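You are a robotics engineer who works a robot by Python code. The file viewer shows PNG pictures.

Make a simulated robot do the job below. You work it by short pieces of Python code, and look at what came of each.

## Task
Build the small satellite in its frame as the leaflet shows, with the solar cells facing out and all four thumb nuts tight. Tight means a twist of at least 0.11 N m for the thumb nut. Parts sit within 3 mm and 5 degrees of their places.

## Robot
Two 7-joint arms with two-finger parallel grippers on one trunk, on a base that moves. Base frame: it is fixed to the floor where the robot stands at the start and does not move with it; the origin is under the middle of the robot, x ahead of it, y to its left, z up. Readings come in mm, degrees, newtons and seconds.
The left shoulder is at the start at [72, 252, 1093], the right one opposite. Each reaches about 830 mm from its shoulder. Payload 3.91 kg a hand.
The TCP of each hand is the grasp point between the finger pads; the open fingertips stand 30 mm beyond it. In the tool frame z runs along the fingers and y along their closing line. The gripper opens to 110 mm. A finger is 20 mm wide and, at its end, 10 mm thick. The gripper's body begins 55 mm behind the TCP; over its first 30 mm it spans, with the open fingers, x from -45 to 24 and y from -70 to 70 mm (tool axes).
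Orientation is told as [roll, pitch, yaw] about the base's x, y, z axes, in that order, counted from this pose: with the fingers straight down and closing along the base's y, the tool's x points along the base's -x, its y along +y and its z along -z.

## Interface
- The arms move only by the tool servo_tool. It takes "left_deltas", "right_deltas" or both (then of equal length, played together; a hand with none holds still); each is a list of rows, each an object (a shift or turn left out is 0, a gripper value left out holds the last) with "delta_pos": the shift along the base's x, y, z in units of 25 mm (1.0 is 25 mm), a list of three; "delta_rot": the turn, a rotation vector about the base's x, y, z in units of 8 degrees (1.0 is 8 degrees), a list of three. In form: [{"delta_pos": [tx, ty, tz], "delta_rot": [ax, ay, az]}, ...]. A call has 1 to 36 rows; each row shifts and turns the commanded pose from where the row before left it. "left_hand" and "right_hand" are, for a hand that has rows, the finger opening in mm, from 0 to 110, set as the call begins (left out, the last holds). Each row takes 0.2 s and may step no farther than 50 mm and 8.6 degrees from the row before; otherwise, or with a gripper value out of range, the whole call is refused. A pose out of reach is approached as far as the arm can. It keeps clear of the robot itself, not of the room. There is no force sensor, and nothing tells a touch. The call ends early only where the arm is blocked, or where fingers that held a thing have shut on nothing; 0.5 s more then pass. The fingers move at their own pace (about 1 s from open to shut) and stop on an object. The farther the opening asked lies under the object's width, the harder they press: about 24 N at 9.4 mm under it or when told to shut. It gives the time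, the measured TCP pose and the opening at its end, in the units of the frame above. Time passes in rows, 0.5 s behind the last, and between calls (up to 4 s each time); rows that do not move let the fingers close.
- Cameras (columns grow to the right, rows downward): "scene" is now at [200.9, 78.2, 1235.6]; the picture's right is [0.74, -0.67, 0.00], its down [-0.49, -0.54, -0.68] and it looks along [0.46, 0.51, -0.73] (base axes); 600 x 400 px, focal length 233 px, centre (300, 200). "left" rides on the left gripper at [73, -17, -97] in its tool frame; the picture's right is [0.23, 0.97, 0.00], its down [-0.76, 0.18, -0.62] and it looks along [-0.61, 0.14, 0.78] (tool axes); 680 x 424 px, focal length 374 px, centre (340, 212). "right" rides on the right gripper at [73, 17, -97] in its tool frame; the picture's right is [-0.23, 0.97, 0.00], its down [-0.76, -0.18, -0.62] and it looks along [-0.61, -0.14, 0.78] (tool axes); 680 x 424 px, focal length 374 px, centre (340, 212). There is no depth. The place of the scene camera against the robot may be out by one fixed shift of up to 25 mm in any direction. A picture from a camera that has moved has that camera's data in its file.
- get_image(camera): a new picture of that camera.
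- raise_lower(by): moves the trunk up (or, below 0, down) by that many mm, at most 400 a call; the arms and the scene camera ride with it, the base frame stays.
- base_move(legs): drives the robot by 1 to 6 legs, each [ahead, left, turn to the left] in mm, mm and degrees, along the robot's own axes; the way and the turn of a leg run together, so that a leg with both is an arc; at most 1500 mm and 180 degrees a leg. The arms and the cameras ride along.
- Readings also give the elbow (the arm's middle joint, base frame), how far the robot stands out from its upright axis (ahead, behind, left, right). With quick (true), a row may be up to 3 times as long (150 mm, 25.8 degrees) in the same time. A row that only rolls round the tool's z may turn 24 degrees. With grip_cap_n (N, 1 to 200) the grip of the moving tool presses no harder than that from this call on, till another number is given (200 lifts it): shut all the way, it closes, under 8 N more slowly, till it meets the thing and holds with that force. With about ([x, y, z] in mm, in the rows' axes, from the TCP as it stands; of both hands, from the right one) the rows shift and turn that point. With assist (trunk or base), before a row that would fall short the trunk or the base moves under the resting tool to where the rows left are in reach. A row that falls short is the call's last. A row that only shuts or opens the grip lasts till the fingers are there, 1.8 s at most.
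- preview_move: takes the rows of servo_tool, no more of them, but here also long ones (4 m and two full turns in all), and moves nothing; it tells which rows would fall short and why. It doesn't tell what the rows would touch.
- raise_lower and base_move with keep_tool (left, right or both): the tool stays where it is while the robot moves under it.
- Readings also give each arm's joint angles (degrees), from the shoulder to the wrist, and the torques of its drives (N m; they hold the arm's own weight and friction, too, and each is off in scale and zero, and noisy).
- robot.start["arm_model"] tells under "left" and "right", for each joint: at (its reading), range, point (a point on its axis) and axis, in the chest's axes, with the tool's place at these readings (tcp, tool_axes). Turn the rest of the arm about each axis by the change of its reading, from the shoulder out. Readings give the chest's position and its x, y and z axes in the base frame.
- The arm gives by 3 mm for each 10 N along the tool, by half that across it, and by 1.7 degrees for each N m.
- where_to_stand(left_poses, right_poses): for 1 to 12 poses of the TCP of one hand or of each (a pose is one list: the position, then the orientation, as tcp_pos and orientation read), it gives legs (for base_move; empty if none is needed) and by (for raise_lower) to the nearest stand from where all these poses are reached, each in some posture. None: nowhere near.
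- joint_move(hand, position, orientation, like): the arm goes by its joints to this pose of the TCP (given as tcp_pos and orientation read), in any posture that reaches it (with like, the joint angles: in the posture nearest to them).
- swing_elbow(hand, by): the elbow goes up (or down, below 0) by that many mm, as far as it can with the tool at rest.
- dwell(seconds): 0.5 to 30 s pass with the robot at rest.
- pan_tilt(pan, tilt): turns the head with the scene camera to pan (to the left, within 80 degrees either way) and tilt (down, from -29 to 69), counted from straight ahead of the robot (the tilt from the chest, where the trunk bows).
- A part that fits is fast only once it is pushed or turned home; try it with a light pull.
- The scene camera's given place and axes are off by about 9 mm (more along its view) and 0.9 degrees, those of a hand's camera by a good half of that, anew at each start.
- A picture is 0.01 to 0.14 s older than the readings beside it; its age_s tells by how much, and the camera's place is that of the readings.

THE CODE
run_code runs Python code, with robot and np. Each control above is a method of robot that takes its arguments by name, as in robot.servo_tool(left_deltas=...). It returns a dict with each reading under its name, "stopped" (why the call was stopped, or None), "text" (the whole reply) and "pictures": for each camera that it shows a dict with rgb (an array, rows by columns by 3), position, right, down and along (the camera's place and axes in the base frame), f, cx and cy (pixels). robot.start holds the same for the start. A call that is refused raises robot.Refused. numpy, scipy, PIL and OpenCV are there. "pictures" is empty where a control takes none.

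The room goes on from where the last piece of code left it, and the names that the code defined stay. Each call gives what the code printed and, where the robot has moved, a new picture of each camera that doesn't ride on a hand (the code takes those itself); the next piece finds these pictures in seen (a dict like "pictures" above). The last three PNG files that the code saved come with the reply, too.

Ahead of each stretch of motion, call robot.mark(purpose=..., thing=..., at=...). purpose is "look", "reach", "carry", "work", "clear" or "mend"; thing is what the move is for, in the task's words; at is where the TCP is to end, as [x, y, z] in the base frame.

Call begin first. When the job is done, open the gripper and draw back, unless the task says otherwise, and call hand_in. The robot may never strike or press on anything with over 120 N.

Request:
begin()

```text
The code runs in /workdir/runs/start0.
t: 0.0
left_tcp_pos: [324.0, 434.4, 1147.1]
left_orientation: [0.0, -0.1, 0.1]
left_width: 110.0
left_joint angles: [49.7, 119.2, 6.9, 115.1, 127.6, -101.2, 25.6]
left_joint torques: [3.72, 10.56, 6.33, -3.85, -0.03, 0.09, 0.12]
left_elbow: [44.8, 544.0, 1258.8]
right_tcp_pos: [429.3, 47.6, 1174.2]
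right_orientation: [0.0, -0.1, 0.0]
right_width: 110.3
right_joint angles: [141.7, -0.2, -67.8, 76.8, -72.4, 115.2, -94.8]
right_joint torques: [15.68, 1.58, 9.17, -2.39, -0.06, 0.09, 0.08]
right_elbow: [377.1, -222.3, 1226.7]
trunk travel left (down, up): [-357.0, 157.0]
robot x, y, heading: [-1.0, 2.6, 0.1]
stands out: [480.0, 304.0, 620.0, 315.0]
chest position: [54.3, 1.2, 1103.1]
chest axes: [[0.8637, 0.0, -0.5041], [0.0, 1.0, 0.0], [0.5041, 0.0, 0.8637]]
head pan, tilt: [47.7, 46.8]
at 0 s; pictures: scene
```

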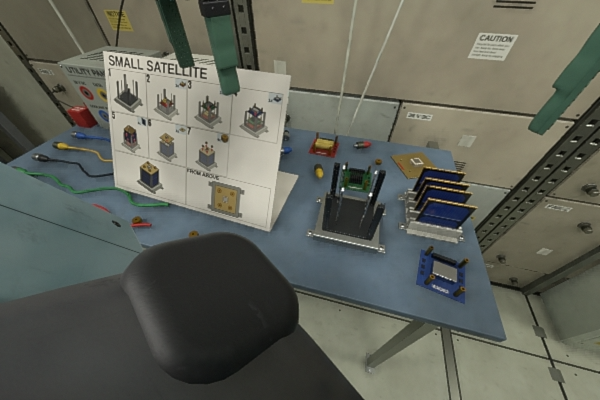

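```python
from PIL import Image
import json
print({k:v for k,v in robot.start.items() if k not in ('pictures','text')})
def save(p,name,scale=1,crop=None):
    im=Image.fromarray(p['rgb'])
    if crop: im=im.crop(crop)
    if scale!=1: im=im.resize((int(im.width*scale),int(im.height*scale)),Image.LANCZOS)
    im.save(name)
P={}
for c in ['scene','left','right']:
    r=robot.get_image(camera=c)
    p=r['pictures'][c]; P[c]=p
    print(c,{k:v for k,v in p.items() if k!='rgb'})
    save(p,c+'.png',2)
```

```text
{'stopped': None, 't': 0.0, 'left_tcp_pos': [324.0, 434.4, 1147.1], 'left_orientation': [0.0, -0.1, 0.1], 'left_width': 110.0, 'left_joint angles': [49.7, 119.2, 6.9, 115.1, 127.6, -101.2, 25.6], 'left_joint torques': [3.72, 10.56, 6.33, -3.85, -0.03, 0.09, 0.12], 'left_elbow': [44.8, 544.0, 1258.8], 'right_tcp_pos': [429.3, 47.6, 1174.2], 'right_orientation': [0.0, -0.1, 0.0], 'right_width': 110.3, 'right_joint angles': [141.7, -0.2, -67.8, 76.8, -72.4, 115.2, -94.8], 'right_joint torques': [15.68, 1.58, 9.17, -2.39, -0.06, 0.09, 0.08], 'right_elbow': [377.1, -222.3, 1226.7], 'trunk travel left (down, up)': [-357.0, 157.0], 'robot x, y, heading': [-1.0, 2.6, 0.1], 'stands out': [480.0, 304.0, 620.0, 315.0], 'chest position': [54.3, 1.2, 1103.1], 'chest axes': [[0.8637, 0.0, -0.5041], [0.0, 1.0, 0.0], [0.5041, 0.0, 0.8637]], 'head pan, tilt': [47.7, 46.8], 'arm_model': {'left': {'at': [49.74, 119.19, 6.91, 115.09, 127.57, -101.16, 25.64], 'range': [[-66.0, 170.0], [-23.0, 147.0], [-147.0, 147.0], [2.0, 144.0], [-164.0, 164.0], [-115.0, 115.0], [-172.0, 172.0]], 'point': [[20.0, 182.0, 0.0], [20.0, 252.0, 0.0], [-17.2, 339.2, 31.5], [-87.0, 540.8, 129.7], [-24.5, 522.1, 209.1], [114.6, 433.7, 337.3], [142.4, 433.7, 289.9]], 'axis': [[0.0, -1.0, 0.0], [0.6462, 0.0, 0.7632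], [0.3723, -0.873, -0.3152], [0.7391, 0.4842, -0.4682], [-0.6662, 0.4234, -0.6139], [-0.3722, -0.9021, -0.2182], [-0.5051, -0.0004, 0.8631]], 'slides': [False, False, False, False, False, False, False], 'tcp': [210.6, 433.7, 173.3], 'tool_axes': [[-0.8631, -0.0014, -0.5051], [-0.0014, 1.0, -0.0004], [0.5051, 0.0004, -0.8631]]}, 'right': {'at': [141.67, -0.21, -67.77, 76.75, -72.41, 115.16, -94.83], 'range': [[-66.0, 170.0], [-23.0, 147.0], [-147.0, 147.0], [2.0, 144.0], [-164.0, 164.0], [-115.0, 115.0], [-172.0, 172.0]], 'point': [[20.0, -182.0, 0.0], [20.0, -252.0, 0.0], [81.9, -251.6, 78.3], [217.4, -223.0, 268.0], [223.0, -140.6, 329.2], [191.9, 47.8, 413.9], [219.6, 47.8, 366.4]], 'axis': [[0.0, -1.0, 0.0], [0.7844, 0.0, -0.6202], [0.6202, 0.0037, 0.7844], [-0.7253, -0.3784, 0.5752], [-0.1489, 0.9019, 0.4055], [-0.8599, 0.0844, -0.5034], [0.5052, 0.0, -0.863]], 'slides': [False, False, False, False, False, False, False], 'tcp': [287.8, 47.8, 249.9], 'tool_axes': [[-0.863, 0.0002, -0.5052], [0.0002, 1.0, 0.0001], [0.5052, 0.0, -0.863]]}}}
scene {'position': array([ 200.9,   78.2, 1235.6]), 'right': array([ 0.7398, -0.6728,  0.    ]), 'down': array([-0.4904, -0.5393, -0.6846]), 'along': array([ 0.4606,  0.5065, -0.729 ]), 'f': 232.7, 'cx': 300.0, 'cy': 200.0, 'age_s': 0.042}
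left {'position': array([ 251.3,  417. , 1245.2]), 'right': array([-2.286e-01,  9.735e-01, -5.000e-04]), 'down': array([0.7606, 0.1789, 0.6241]), 'along': array([ 0.6076,  0.1423, -0.7814]), 'f': 374.5, 'cx': 340.0, 'cy': 212.0, 'age_s': 0.035}
right {'position': array([ 355.9,   66.3, 1270.5]), 'right': array([ 2.279e-01,  9.737e-01, -2.000e-04]), 'down': array([ 0.7606, -0.1779,  0.6244]), 'along': array([ 0.6079, -0.1425, -0.7812]), 'f': 374.5, 'cx': 340.0, 'cy': 212.0, 'age_s': 0.049}
at 0 s; pictures: scene.png, left.png, right.png
```

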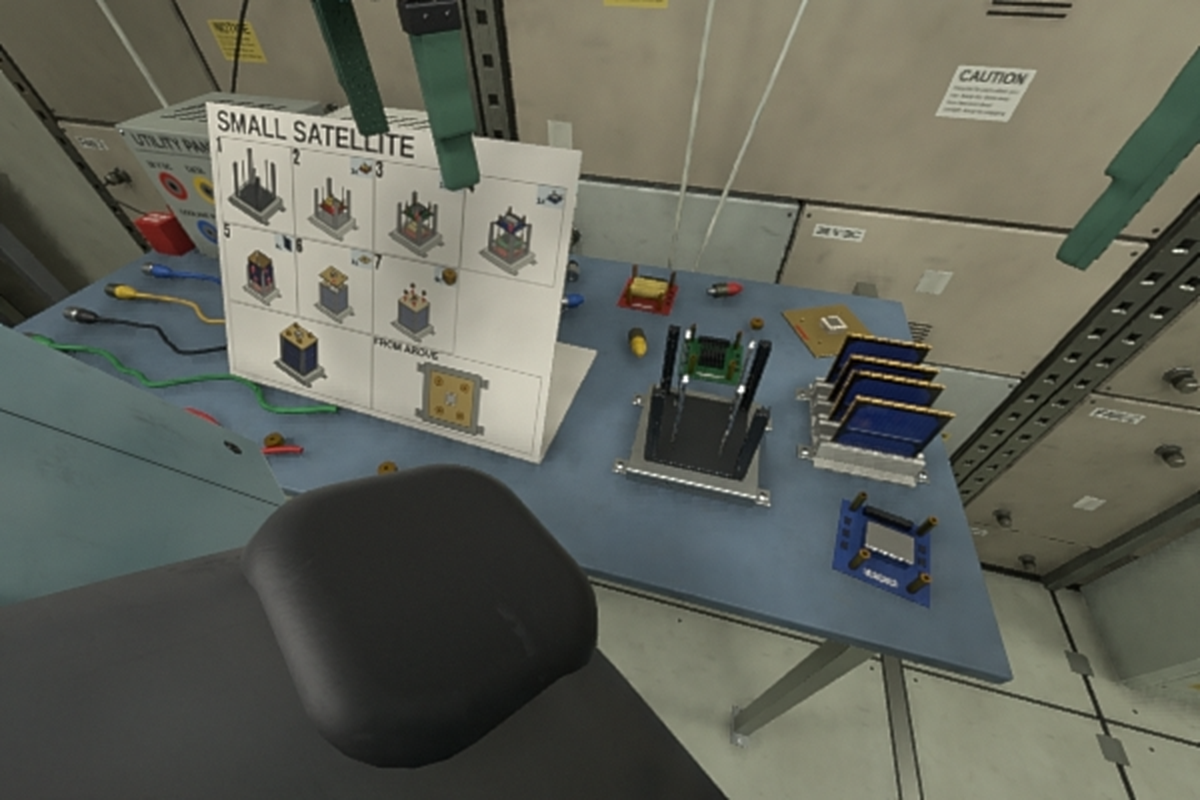

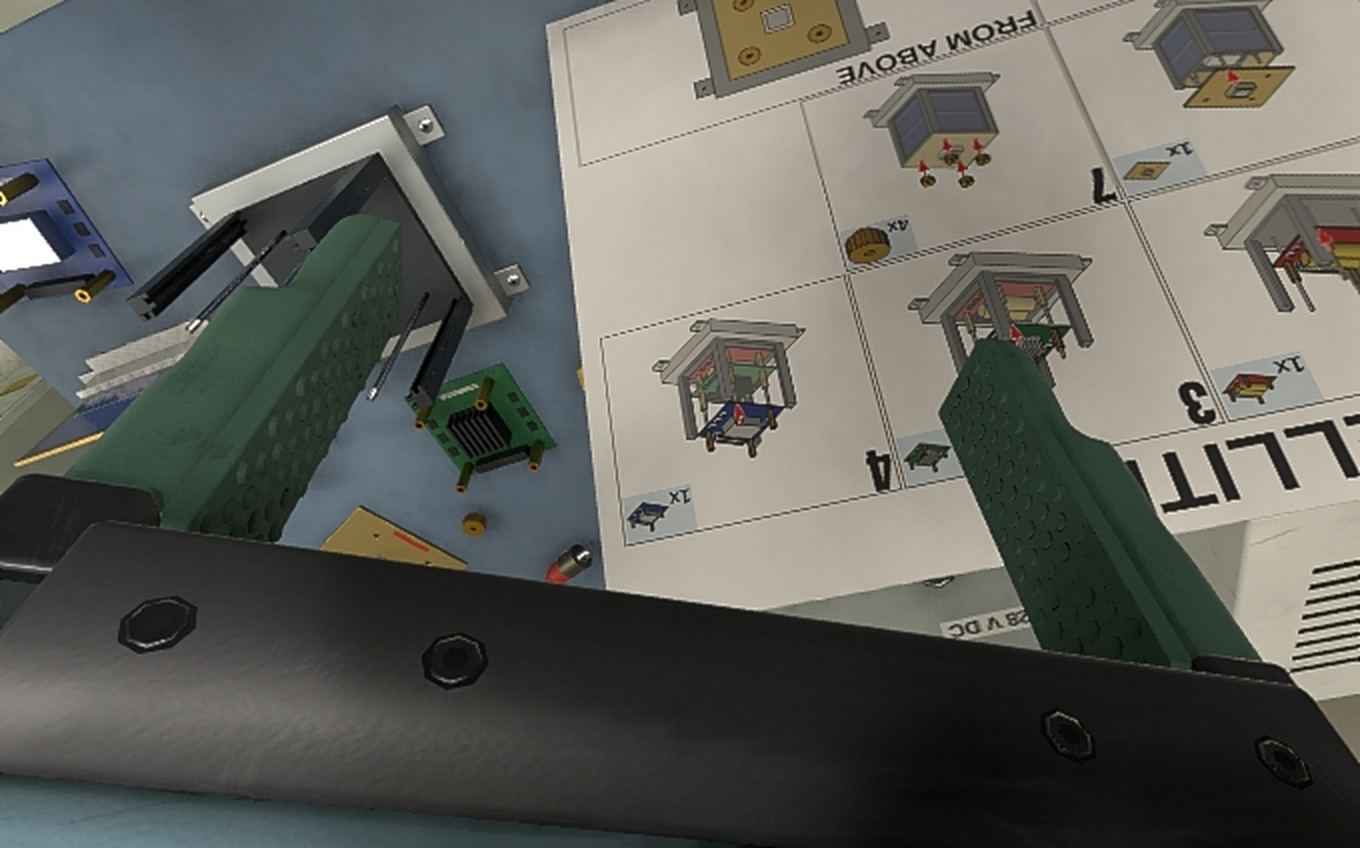

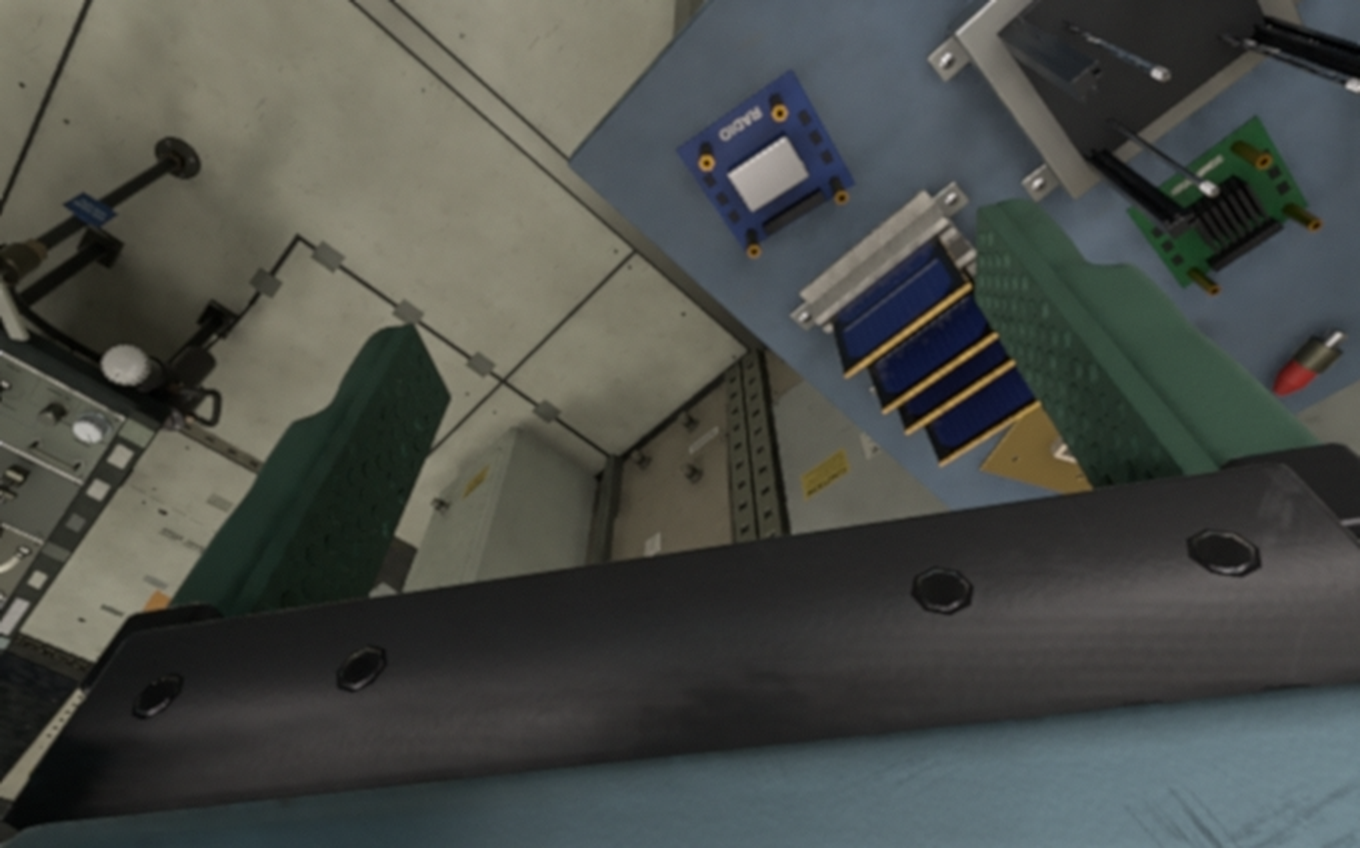

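```python
im=Image.fromarray(P['left']['rgb']).rotate(180)
im.crop((0,120,420,424)).resize((1680,1216),Image.LANCZOS).save('a.png')
save(P['scene'],'b.png',6,(290,115,500,320))
save(P['scene'],'c.png',6,(90,40,300,250))
```

```text
at 0 s; pictures: a.png, b.png, c.png
```

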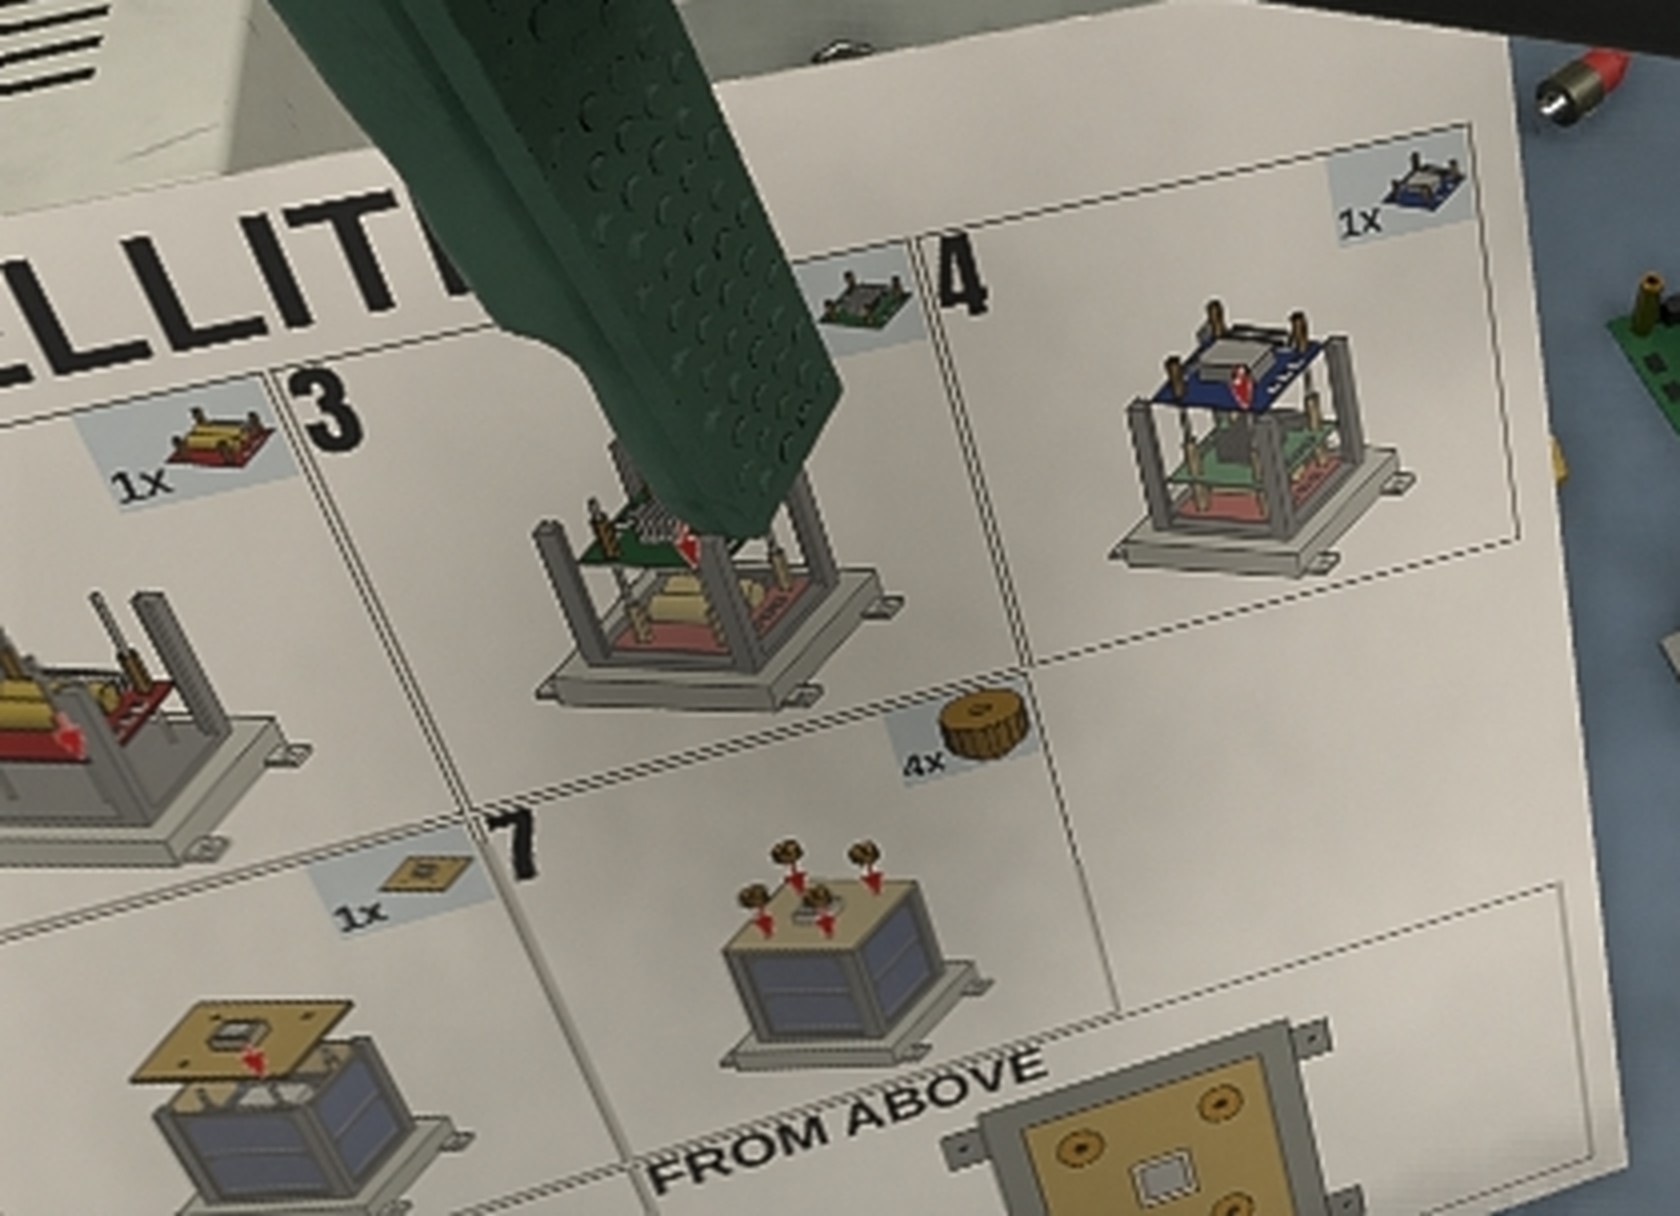

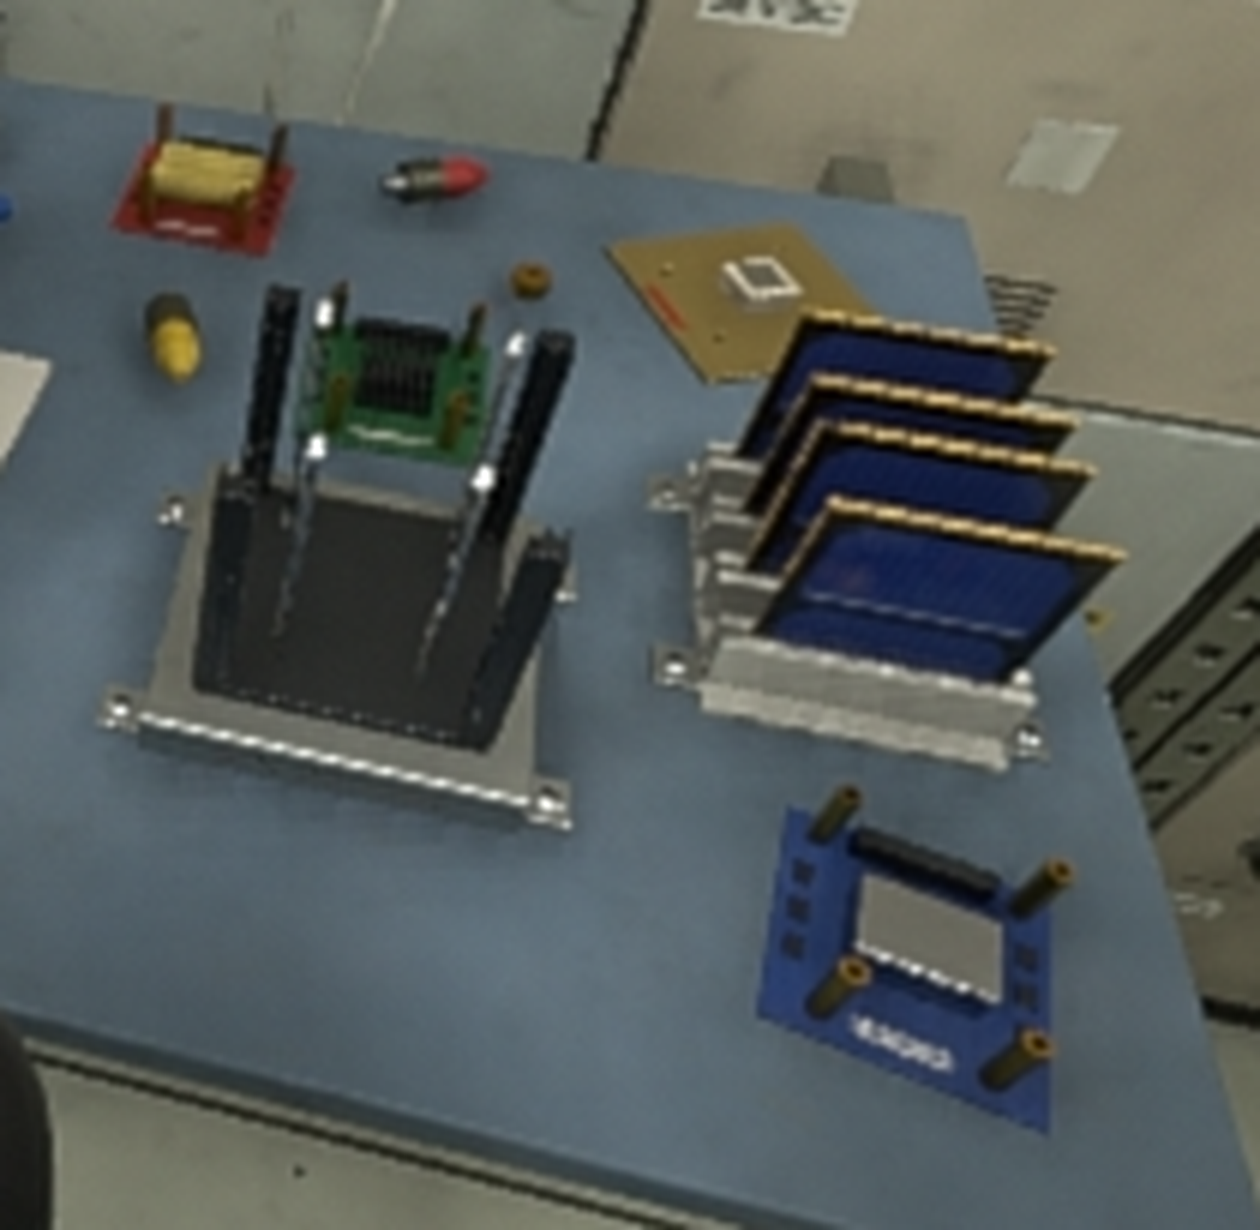

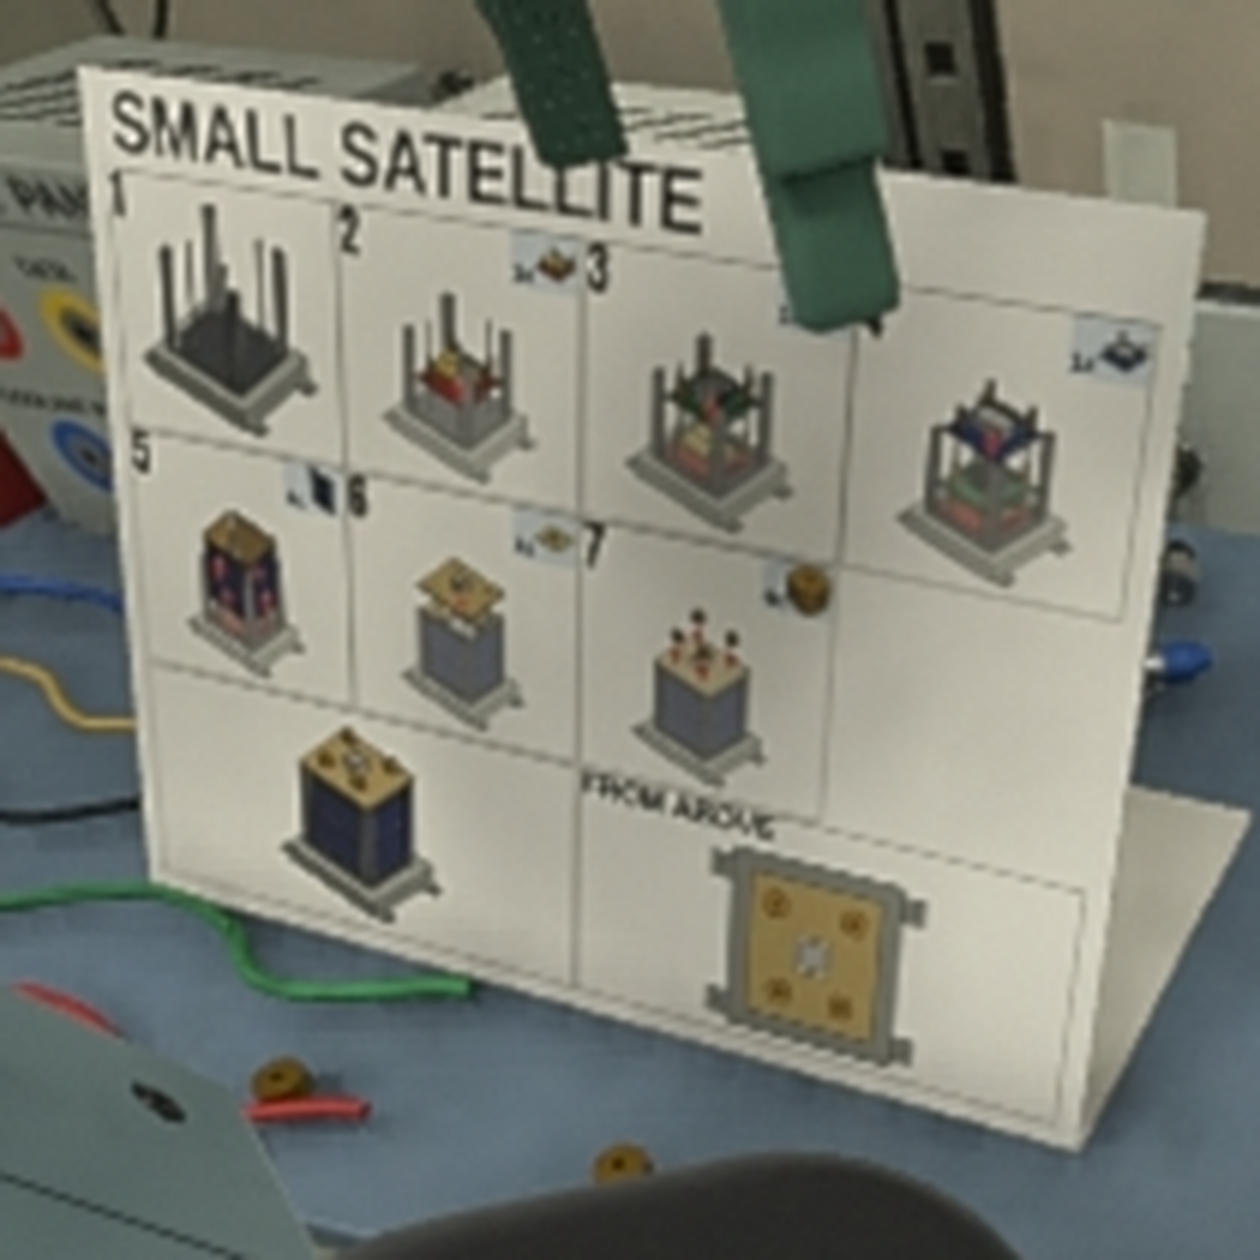

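```python
import numpy as np, cv2
from scipy.spatial.transform import Rotation as Rot
np.set_printoptions(precision=1,suppress=True,linewidth=150)
def ray(p,u,v):
    d=np.array(p['along'])+np.array(p['right'])*(u-p['cx'])/p['f']+np.array(p['down'])*(v-p['cy'])/p['f']
    return np.array(p['position'],float),d/np.linalg.norm(d)
def onz(p,u,v,z):
    o,d=ray(p,u,v); return o+d*(z-o[2])/d[2]
def tri(obs):
    A=np.zeros((3,3));b=np.zeros(3);rs=[]
    for p,u,v in obs:
        o,d=ray(p,u,v);M=np.eye(3)-np.outer(d,d);A+=M;b+=M@o;rs.append((o,M))
    x=np.linalg.solve(A,b)
    return x,np.array([np.linalg.norm(M@(x-o)) for o,M in rs])
def proj(p,X):
    d=np.array(X,float)-p['position']; z=d@p['along']
    return np.stack([p['cx']+p['f']*(d@p['right'])/z,p['cy']+p['f']*(d@p['down'])/z],-1)
S,L,R_=P['scene'],P['left'],P['right']
print('FL',tri([(S,310,233.3),(L,213.5,62.5)]))
print('BL',tri([(S,318.7,200),(L,257,139.5)]))
print('FR',tri([(S,381.2,248.8),(R_,473.5,31)]))
print('BR',tri([(S,384.2,213.3),(R_,520,91.5)]))
print('rod BR',tri([(S,290+517/6,115+346/6),(R_,605,94),(L,97,163)]))
print('rod FR',tri([(S,290+485/6,115+478/6),(R_,580,36.5)]))
print('rod BL',tri([(S,290+325/6,115+312/6),(L,186.5,198)]))
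print('nut',tri([(S,290+530/6,115+277/6),(L,237,262)]))
print('green sp BL',tri([(R_,657.5,112),(L,267,233)]))
print('green sp BR',tri([(R_,607,145),(L,231,244)]))
print('green sp FL',tri([(R_,632,80),(L,240.5,202.5)]))
print('blue sp BL',tri([(R_,421,98.5),(L,41.5,148),(S,290+850/6,115+795/6)]))
print('table corner',tri([(R_,285,80),(S,506,338)]))
```

```text
FL (array([428.6, 299.1, 779.3]), array([4.7, 4.7]))
BL (array([520.1, 360.2, 780.1]), array([4.7, 4.7]))
FR (array([474.2, 161.9, 857.2]), array([15.1, 15.1]))
BR (array([541.2, 204.4, 872.5]), array([16.2, 16.2]))
rod BR (array([502.9, 235.9, 963.3]), array([18.4, 21.3, 29.7]))
rod FR (array([460. , 205.4, 978.4]), array([13., 13.]))
rod BL (array([533.4, 307.2, 915.5]), array([5., 5.]))
nut (array([771.5, 348.1, 784. ]), array([6.8, 6.8]))
green sp BL (array([626.5, 396.7, 841.9]), array([0.2, 0.2]))
green sp BR (array([661.3, 347.1, 841. ]), array([0.3, 0.3]))
green sp FL (array([577. , 356. , 844.1]), array([0.7, 0.7]))
blue sp BL (array([552.6, 105.7, 837.6]), array([16.3,  6.1, 20.7]))
table corner (array([476.7, -40.6, 861.1]), array([16.3, 16.3]))
at 0 s; pictures: none, as the robot has not moved
```

```python
from PIL import ImageDraw
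def zoom(p,name,box,s=6,pts=None,step=10,gamma=1.0,lines=None):
    x0,y0,x1,y1=[int(round(b)) for b in box]
    a=p['rgb']
    if gamma!=1: a=(255*(a/255.)**gamma).astype(np.uint8)
    im=Image.fromarray(a).crop((x0,y0,x1,y1)).resize(((x1-x0)*s,(y1-y0)*s),Image.BICUBIC)
    d=ImageDraw.Draw(im)
    for x in range((x0//step+1)*step,x1,step):
        d.line([((x-x0)*s,0),((x-x0)*s,8)],fill=(255,255,0)); d.text(((x-x0)*s+2,8),str(x),fill=(255,255,0))
        for y in range((y0//step+1)*step,y1,step):
            d.point([((x-x0)*s,(y-y0)*s),((x-x0)*s+1,(y-y0)*s),((x-x0)*s,(y-y0)*s+1),((x-x0)*s-1,(y-y0)*s),((x-x0)*s,(y-y0)*s-1)],fill=(255,255,0))
    for y in range((y0//step+1)*step,y1,step):
        d.line([(0,(y-y0)*s),(8,(y-y0)*s)],fill=(255,255,0)); d.text((10,(y-y0)*s-5),str(y),fill=(255,255,0))
    if lines is not None:
        for l in lines:
            d.line([((u-x0)*s,(v-y0)*s) for u,v in l],fill=(0,255,255))
    if pts is not None:
        for u,v in pts:
            X,Y=(u-x0)*s,(v-y0)*s
            d.line([(X-7,Y),(X-2,Y)],fill=(255,0,255));d.line([(X+2,Y),(X+7,Y)],fill=(255,0,255));d.line([(X,Y-7),(X,Y-2)],fill=(255,0,255));d.line([(X,Y+2),(X,Y+7)],fill=(255,0,255))
    if name: im.save(name)
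    return im
zoom(L,'a.png',(50,40,300,300),5,gamma=0.7)
zoom(R_,'b.png',(440,0,680,210),6,gamma=0.7)
zoom(R_,'c.png',(320,20,560,260),6,gamma=0.7)
```

```text
at 0 s; pictures: a.png, b.png, c.png
```

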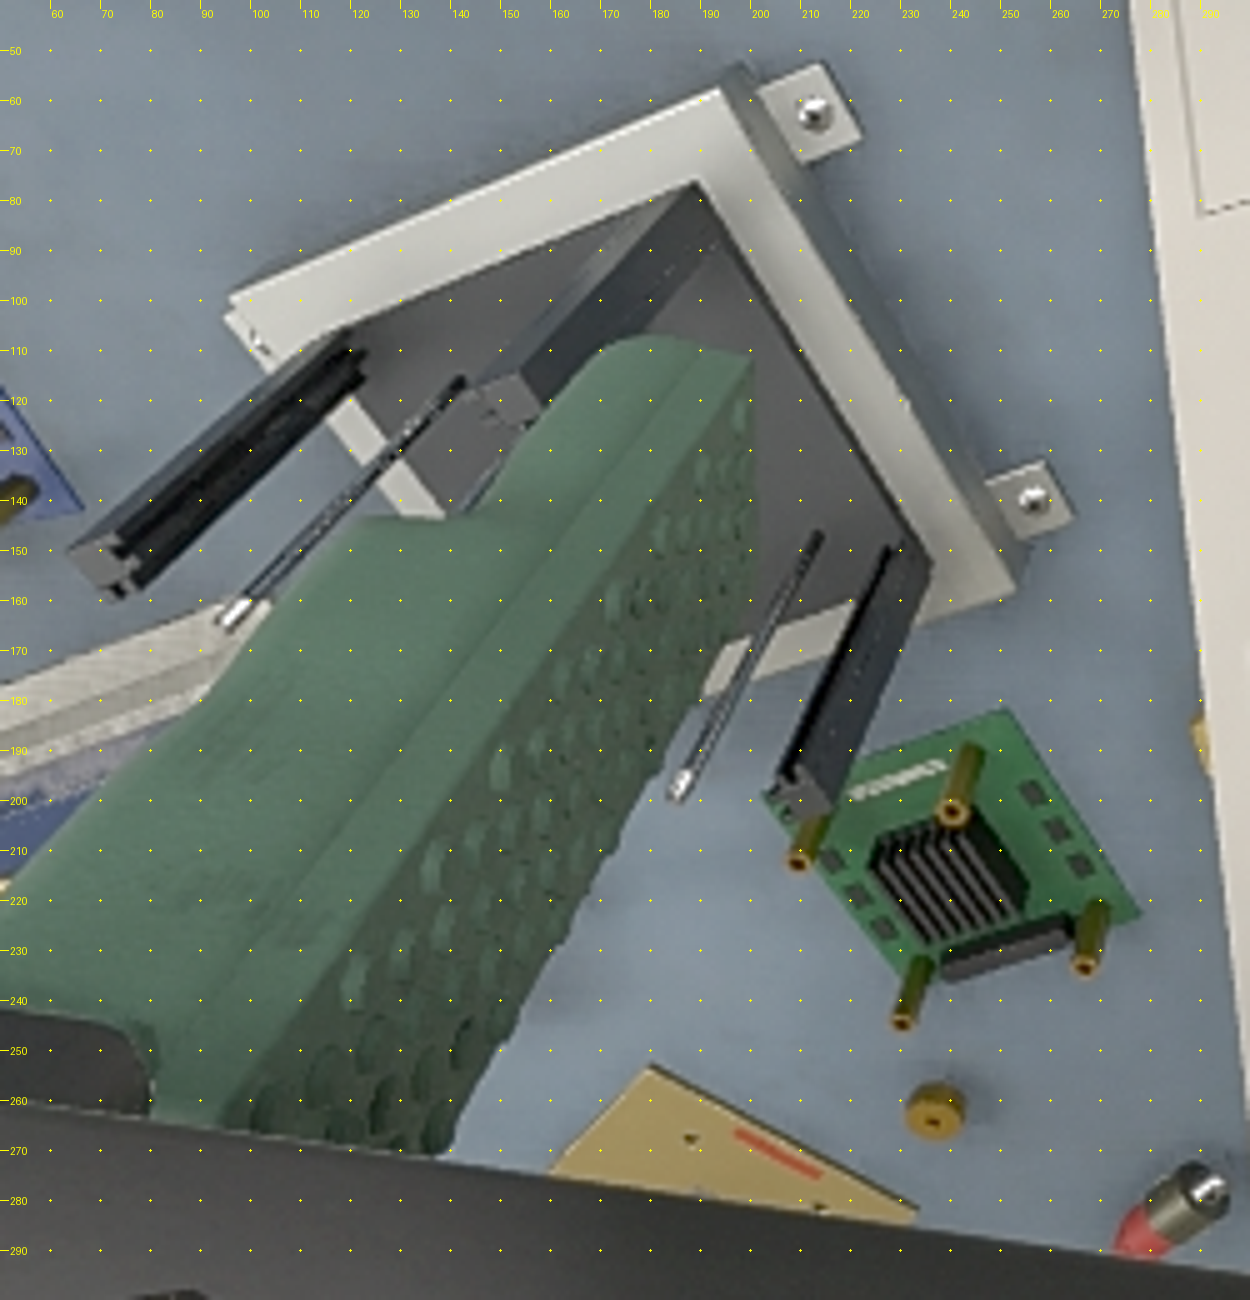

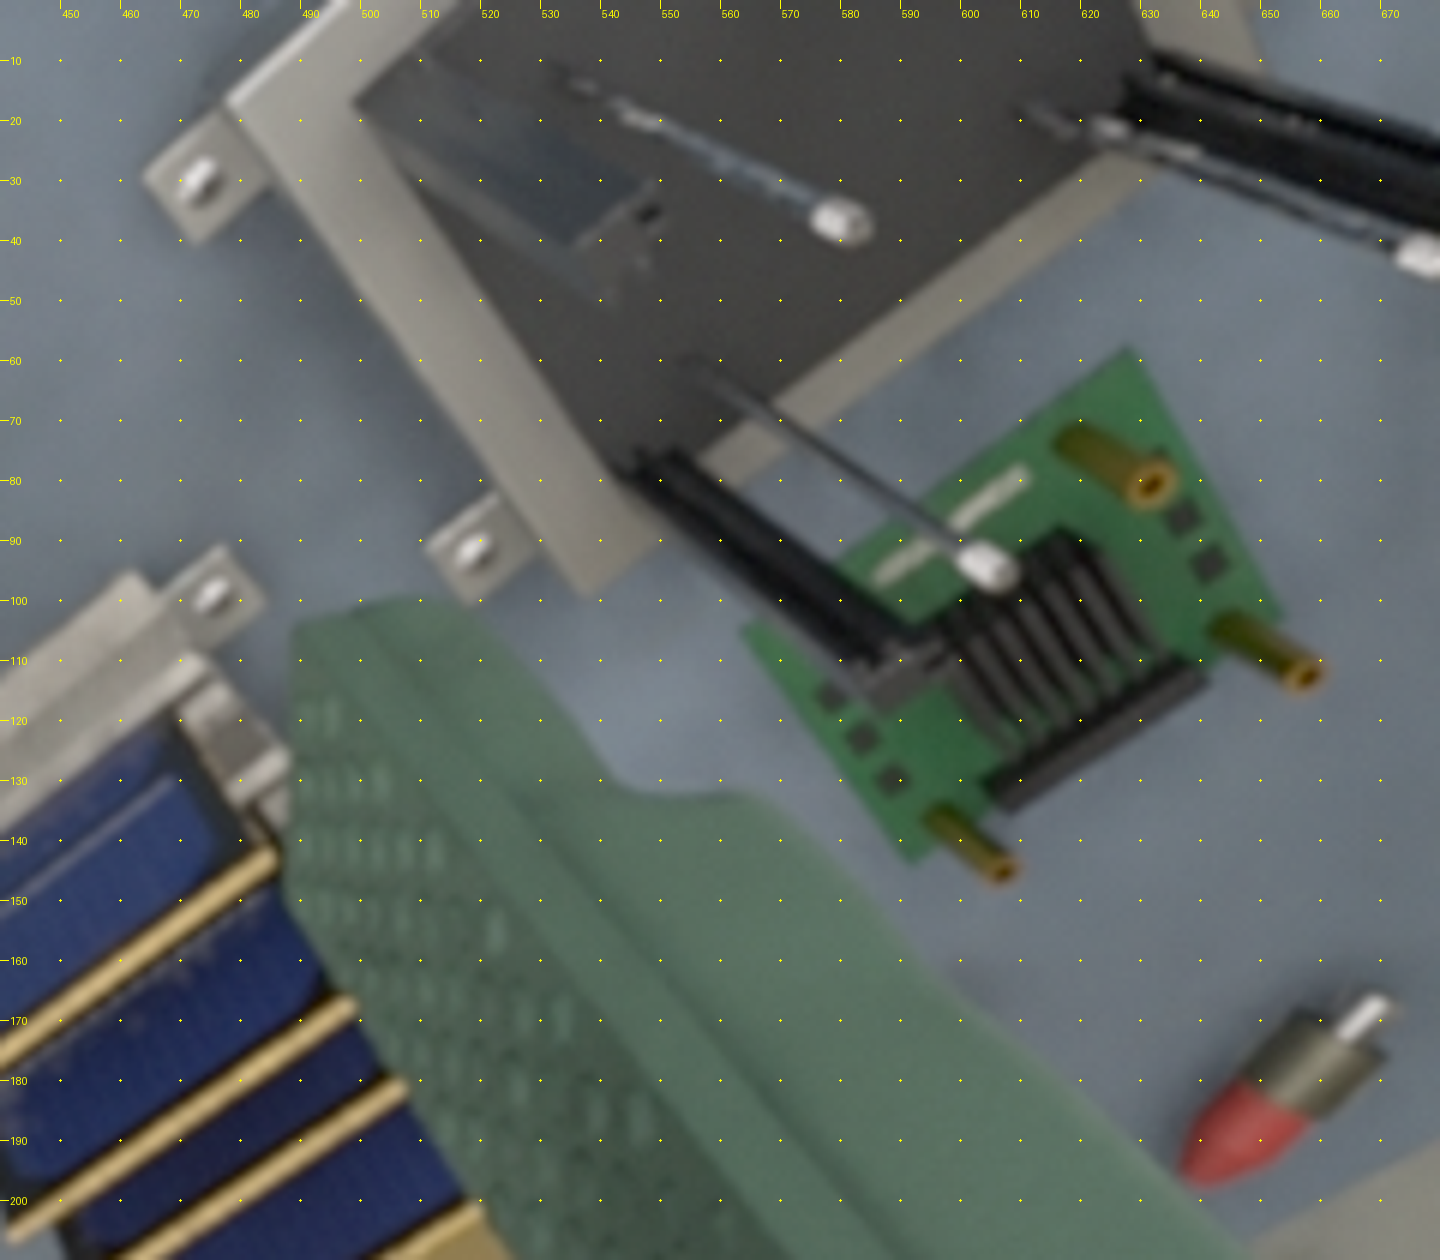

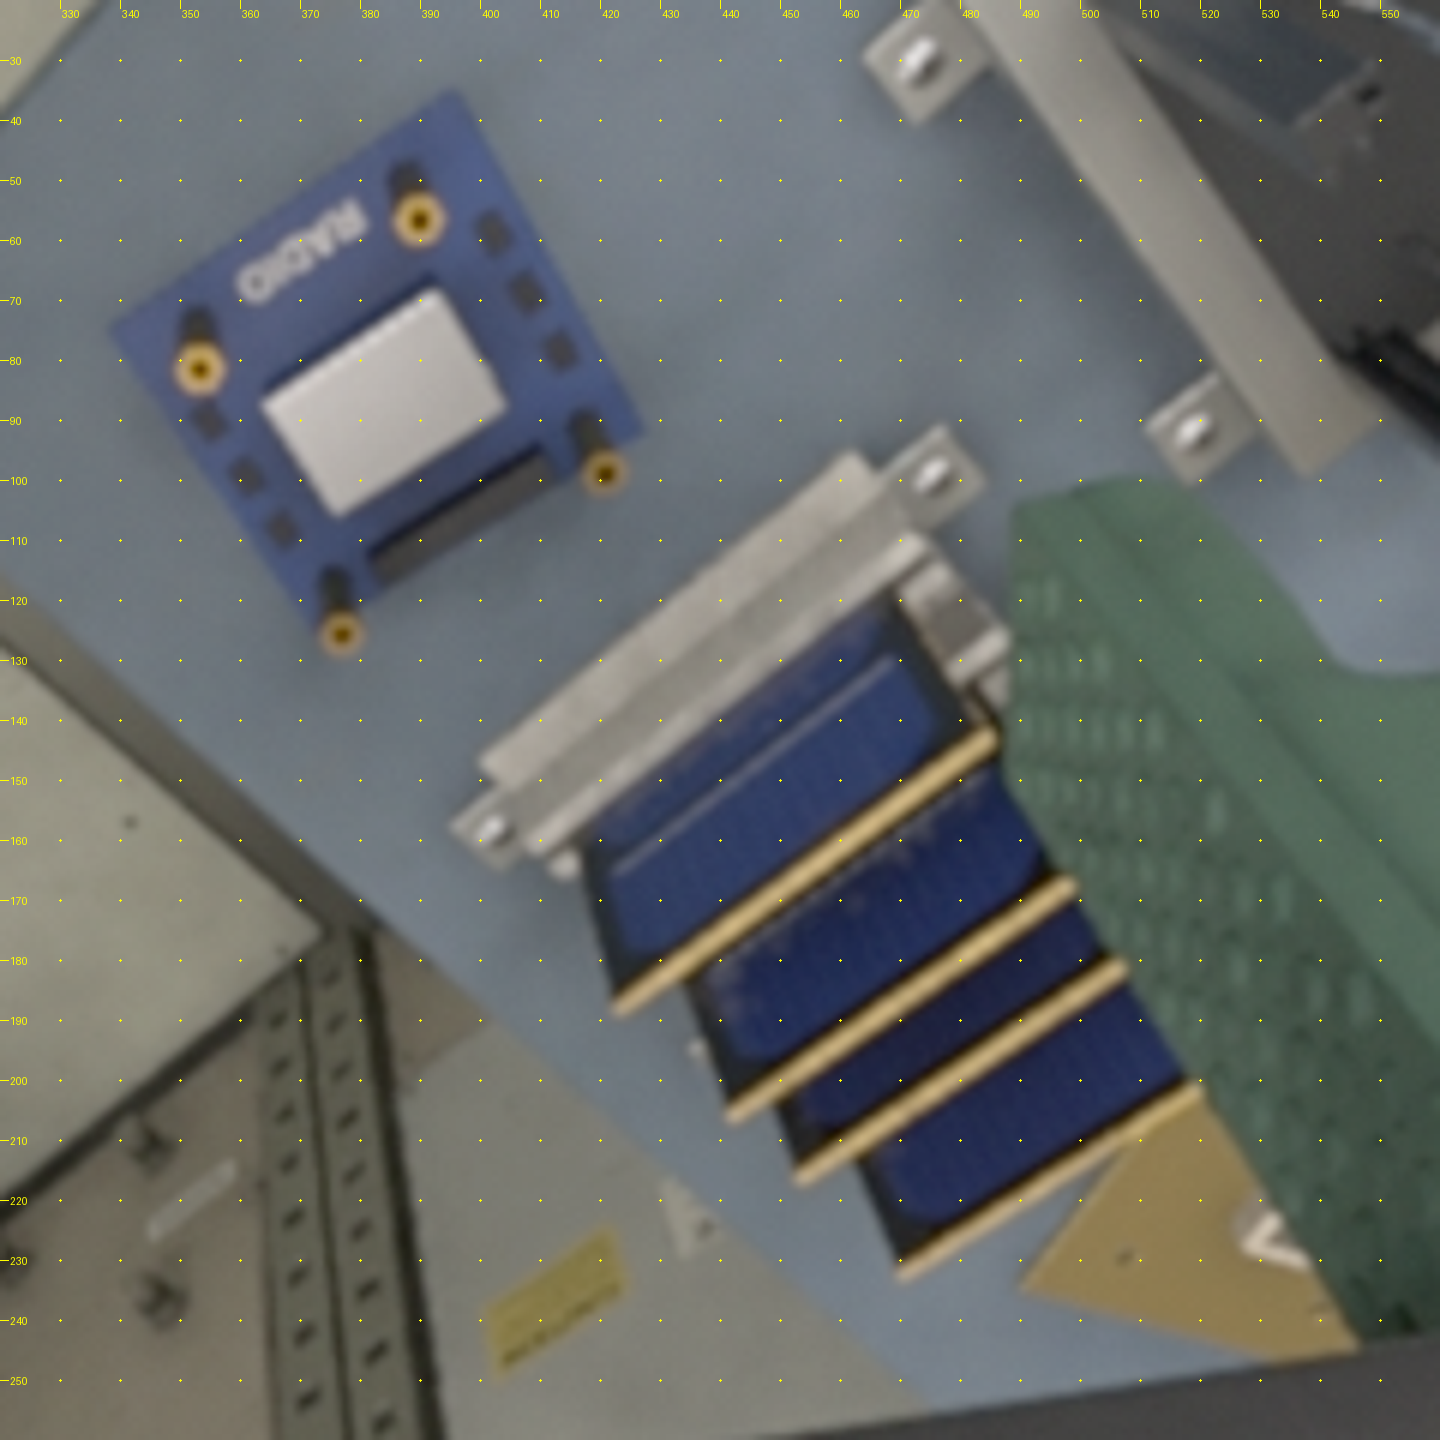

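```python
obs={
'g_spBL':[(R_,657.3,112.3),(L,267,233)],
'g_spBR':[(R_,607,145),(L,230.4,244.3)],
'g_spFL':[(R_,632,80.5),(L,240.4,202.2)],
'g_cFL':[(R_,628,57.5),(L,250.8,181.7)],
'g_cBL':[(R_,654.5,102.5),(L,278.4,222.4)],
'g_cFR':[(R_,563,104.5),(L,202,198.5)],
'rodFR':[(R_,582,37.5),(L,95.2,164.5)],
'rodFRb':[(R_,532,11.5),(L,142,116)],
'rodBLb':[(R_,610,17.5),(L,213.6,147)],
'baseFR':[(R_,477.7,16.8),(L,95.6,99.6)],
'b_spBL':[(R_,420.8,98.7),(L,41.5,148)],
'b_cBL':[(R_,428,92),(L,67,142)],
'postFRo':[(R_,535,42),(L,63,150.5)],
'postBLb':[(R_,632,8.5),(L,233,148)],
}
for k,o in obs.items(): print(k,*tri(o))
zoom(S,'a.png',(295,120,490,315),7,gamma=0.7)
zoom(L,'b.png',(0,60,130,240),7,gamma=0.7)
```

```text
g_spBL [626.9 396.7 841.6] [0.1 0.1]
g_spBR [660.7 346.5 842.2] [0.5 0.5]
g_spFL [577.2 355.9 844. ] [0.3 0.3]
g_cFL [561.  363.4 816.3] [0.1 0.1]
g_cBL [628.1 409.9 814.3] [0.8 0.8]
g_cFR [605.3 297.9 815.9] [0.7 0.7]
rodFR [477.9 238.4 947.9] [1.4 1.4]
rodFRb [477.6 239.  844.8] [0.6 0.6]
rodBLb [501.8 318.6 842.4] [0.2 0.2]
baseFR [472.3 187.1 838.2] [1.1 1.1]
b_spBL [544.  119.9 848.1] [2.1 2.1]
b_cBL [549.  132.5 820.2] [1.4 1.4]
postFRo [476.3 206.  938.1] [1.3 1.3]
postBLb [499.3 340.9 839.3] [0.2 0.2]
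at 0 s; pictures: a.png, b.png
```

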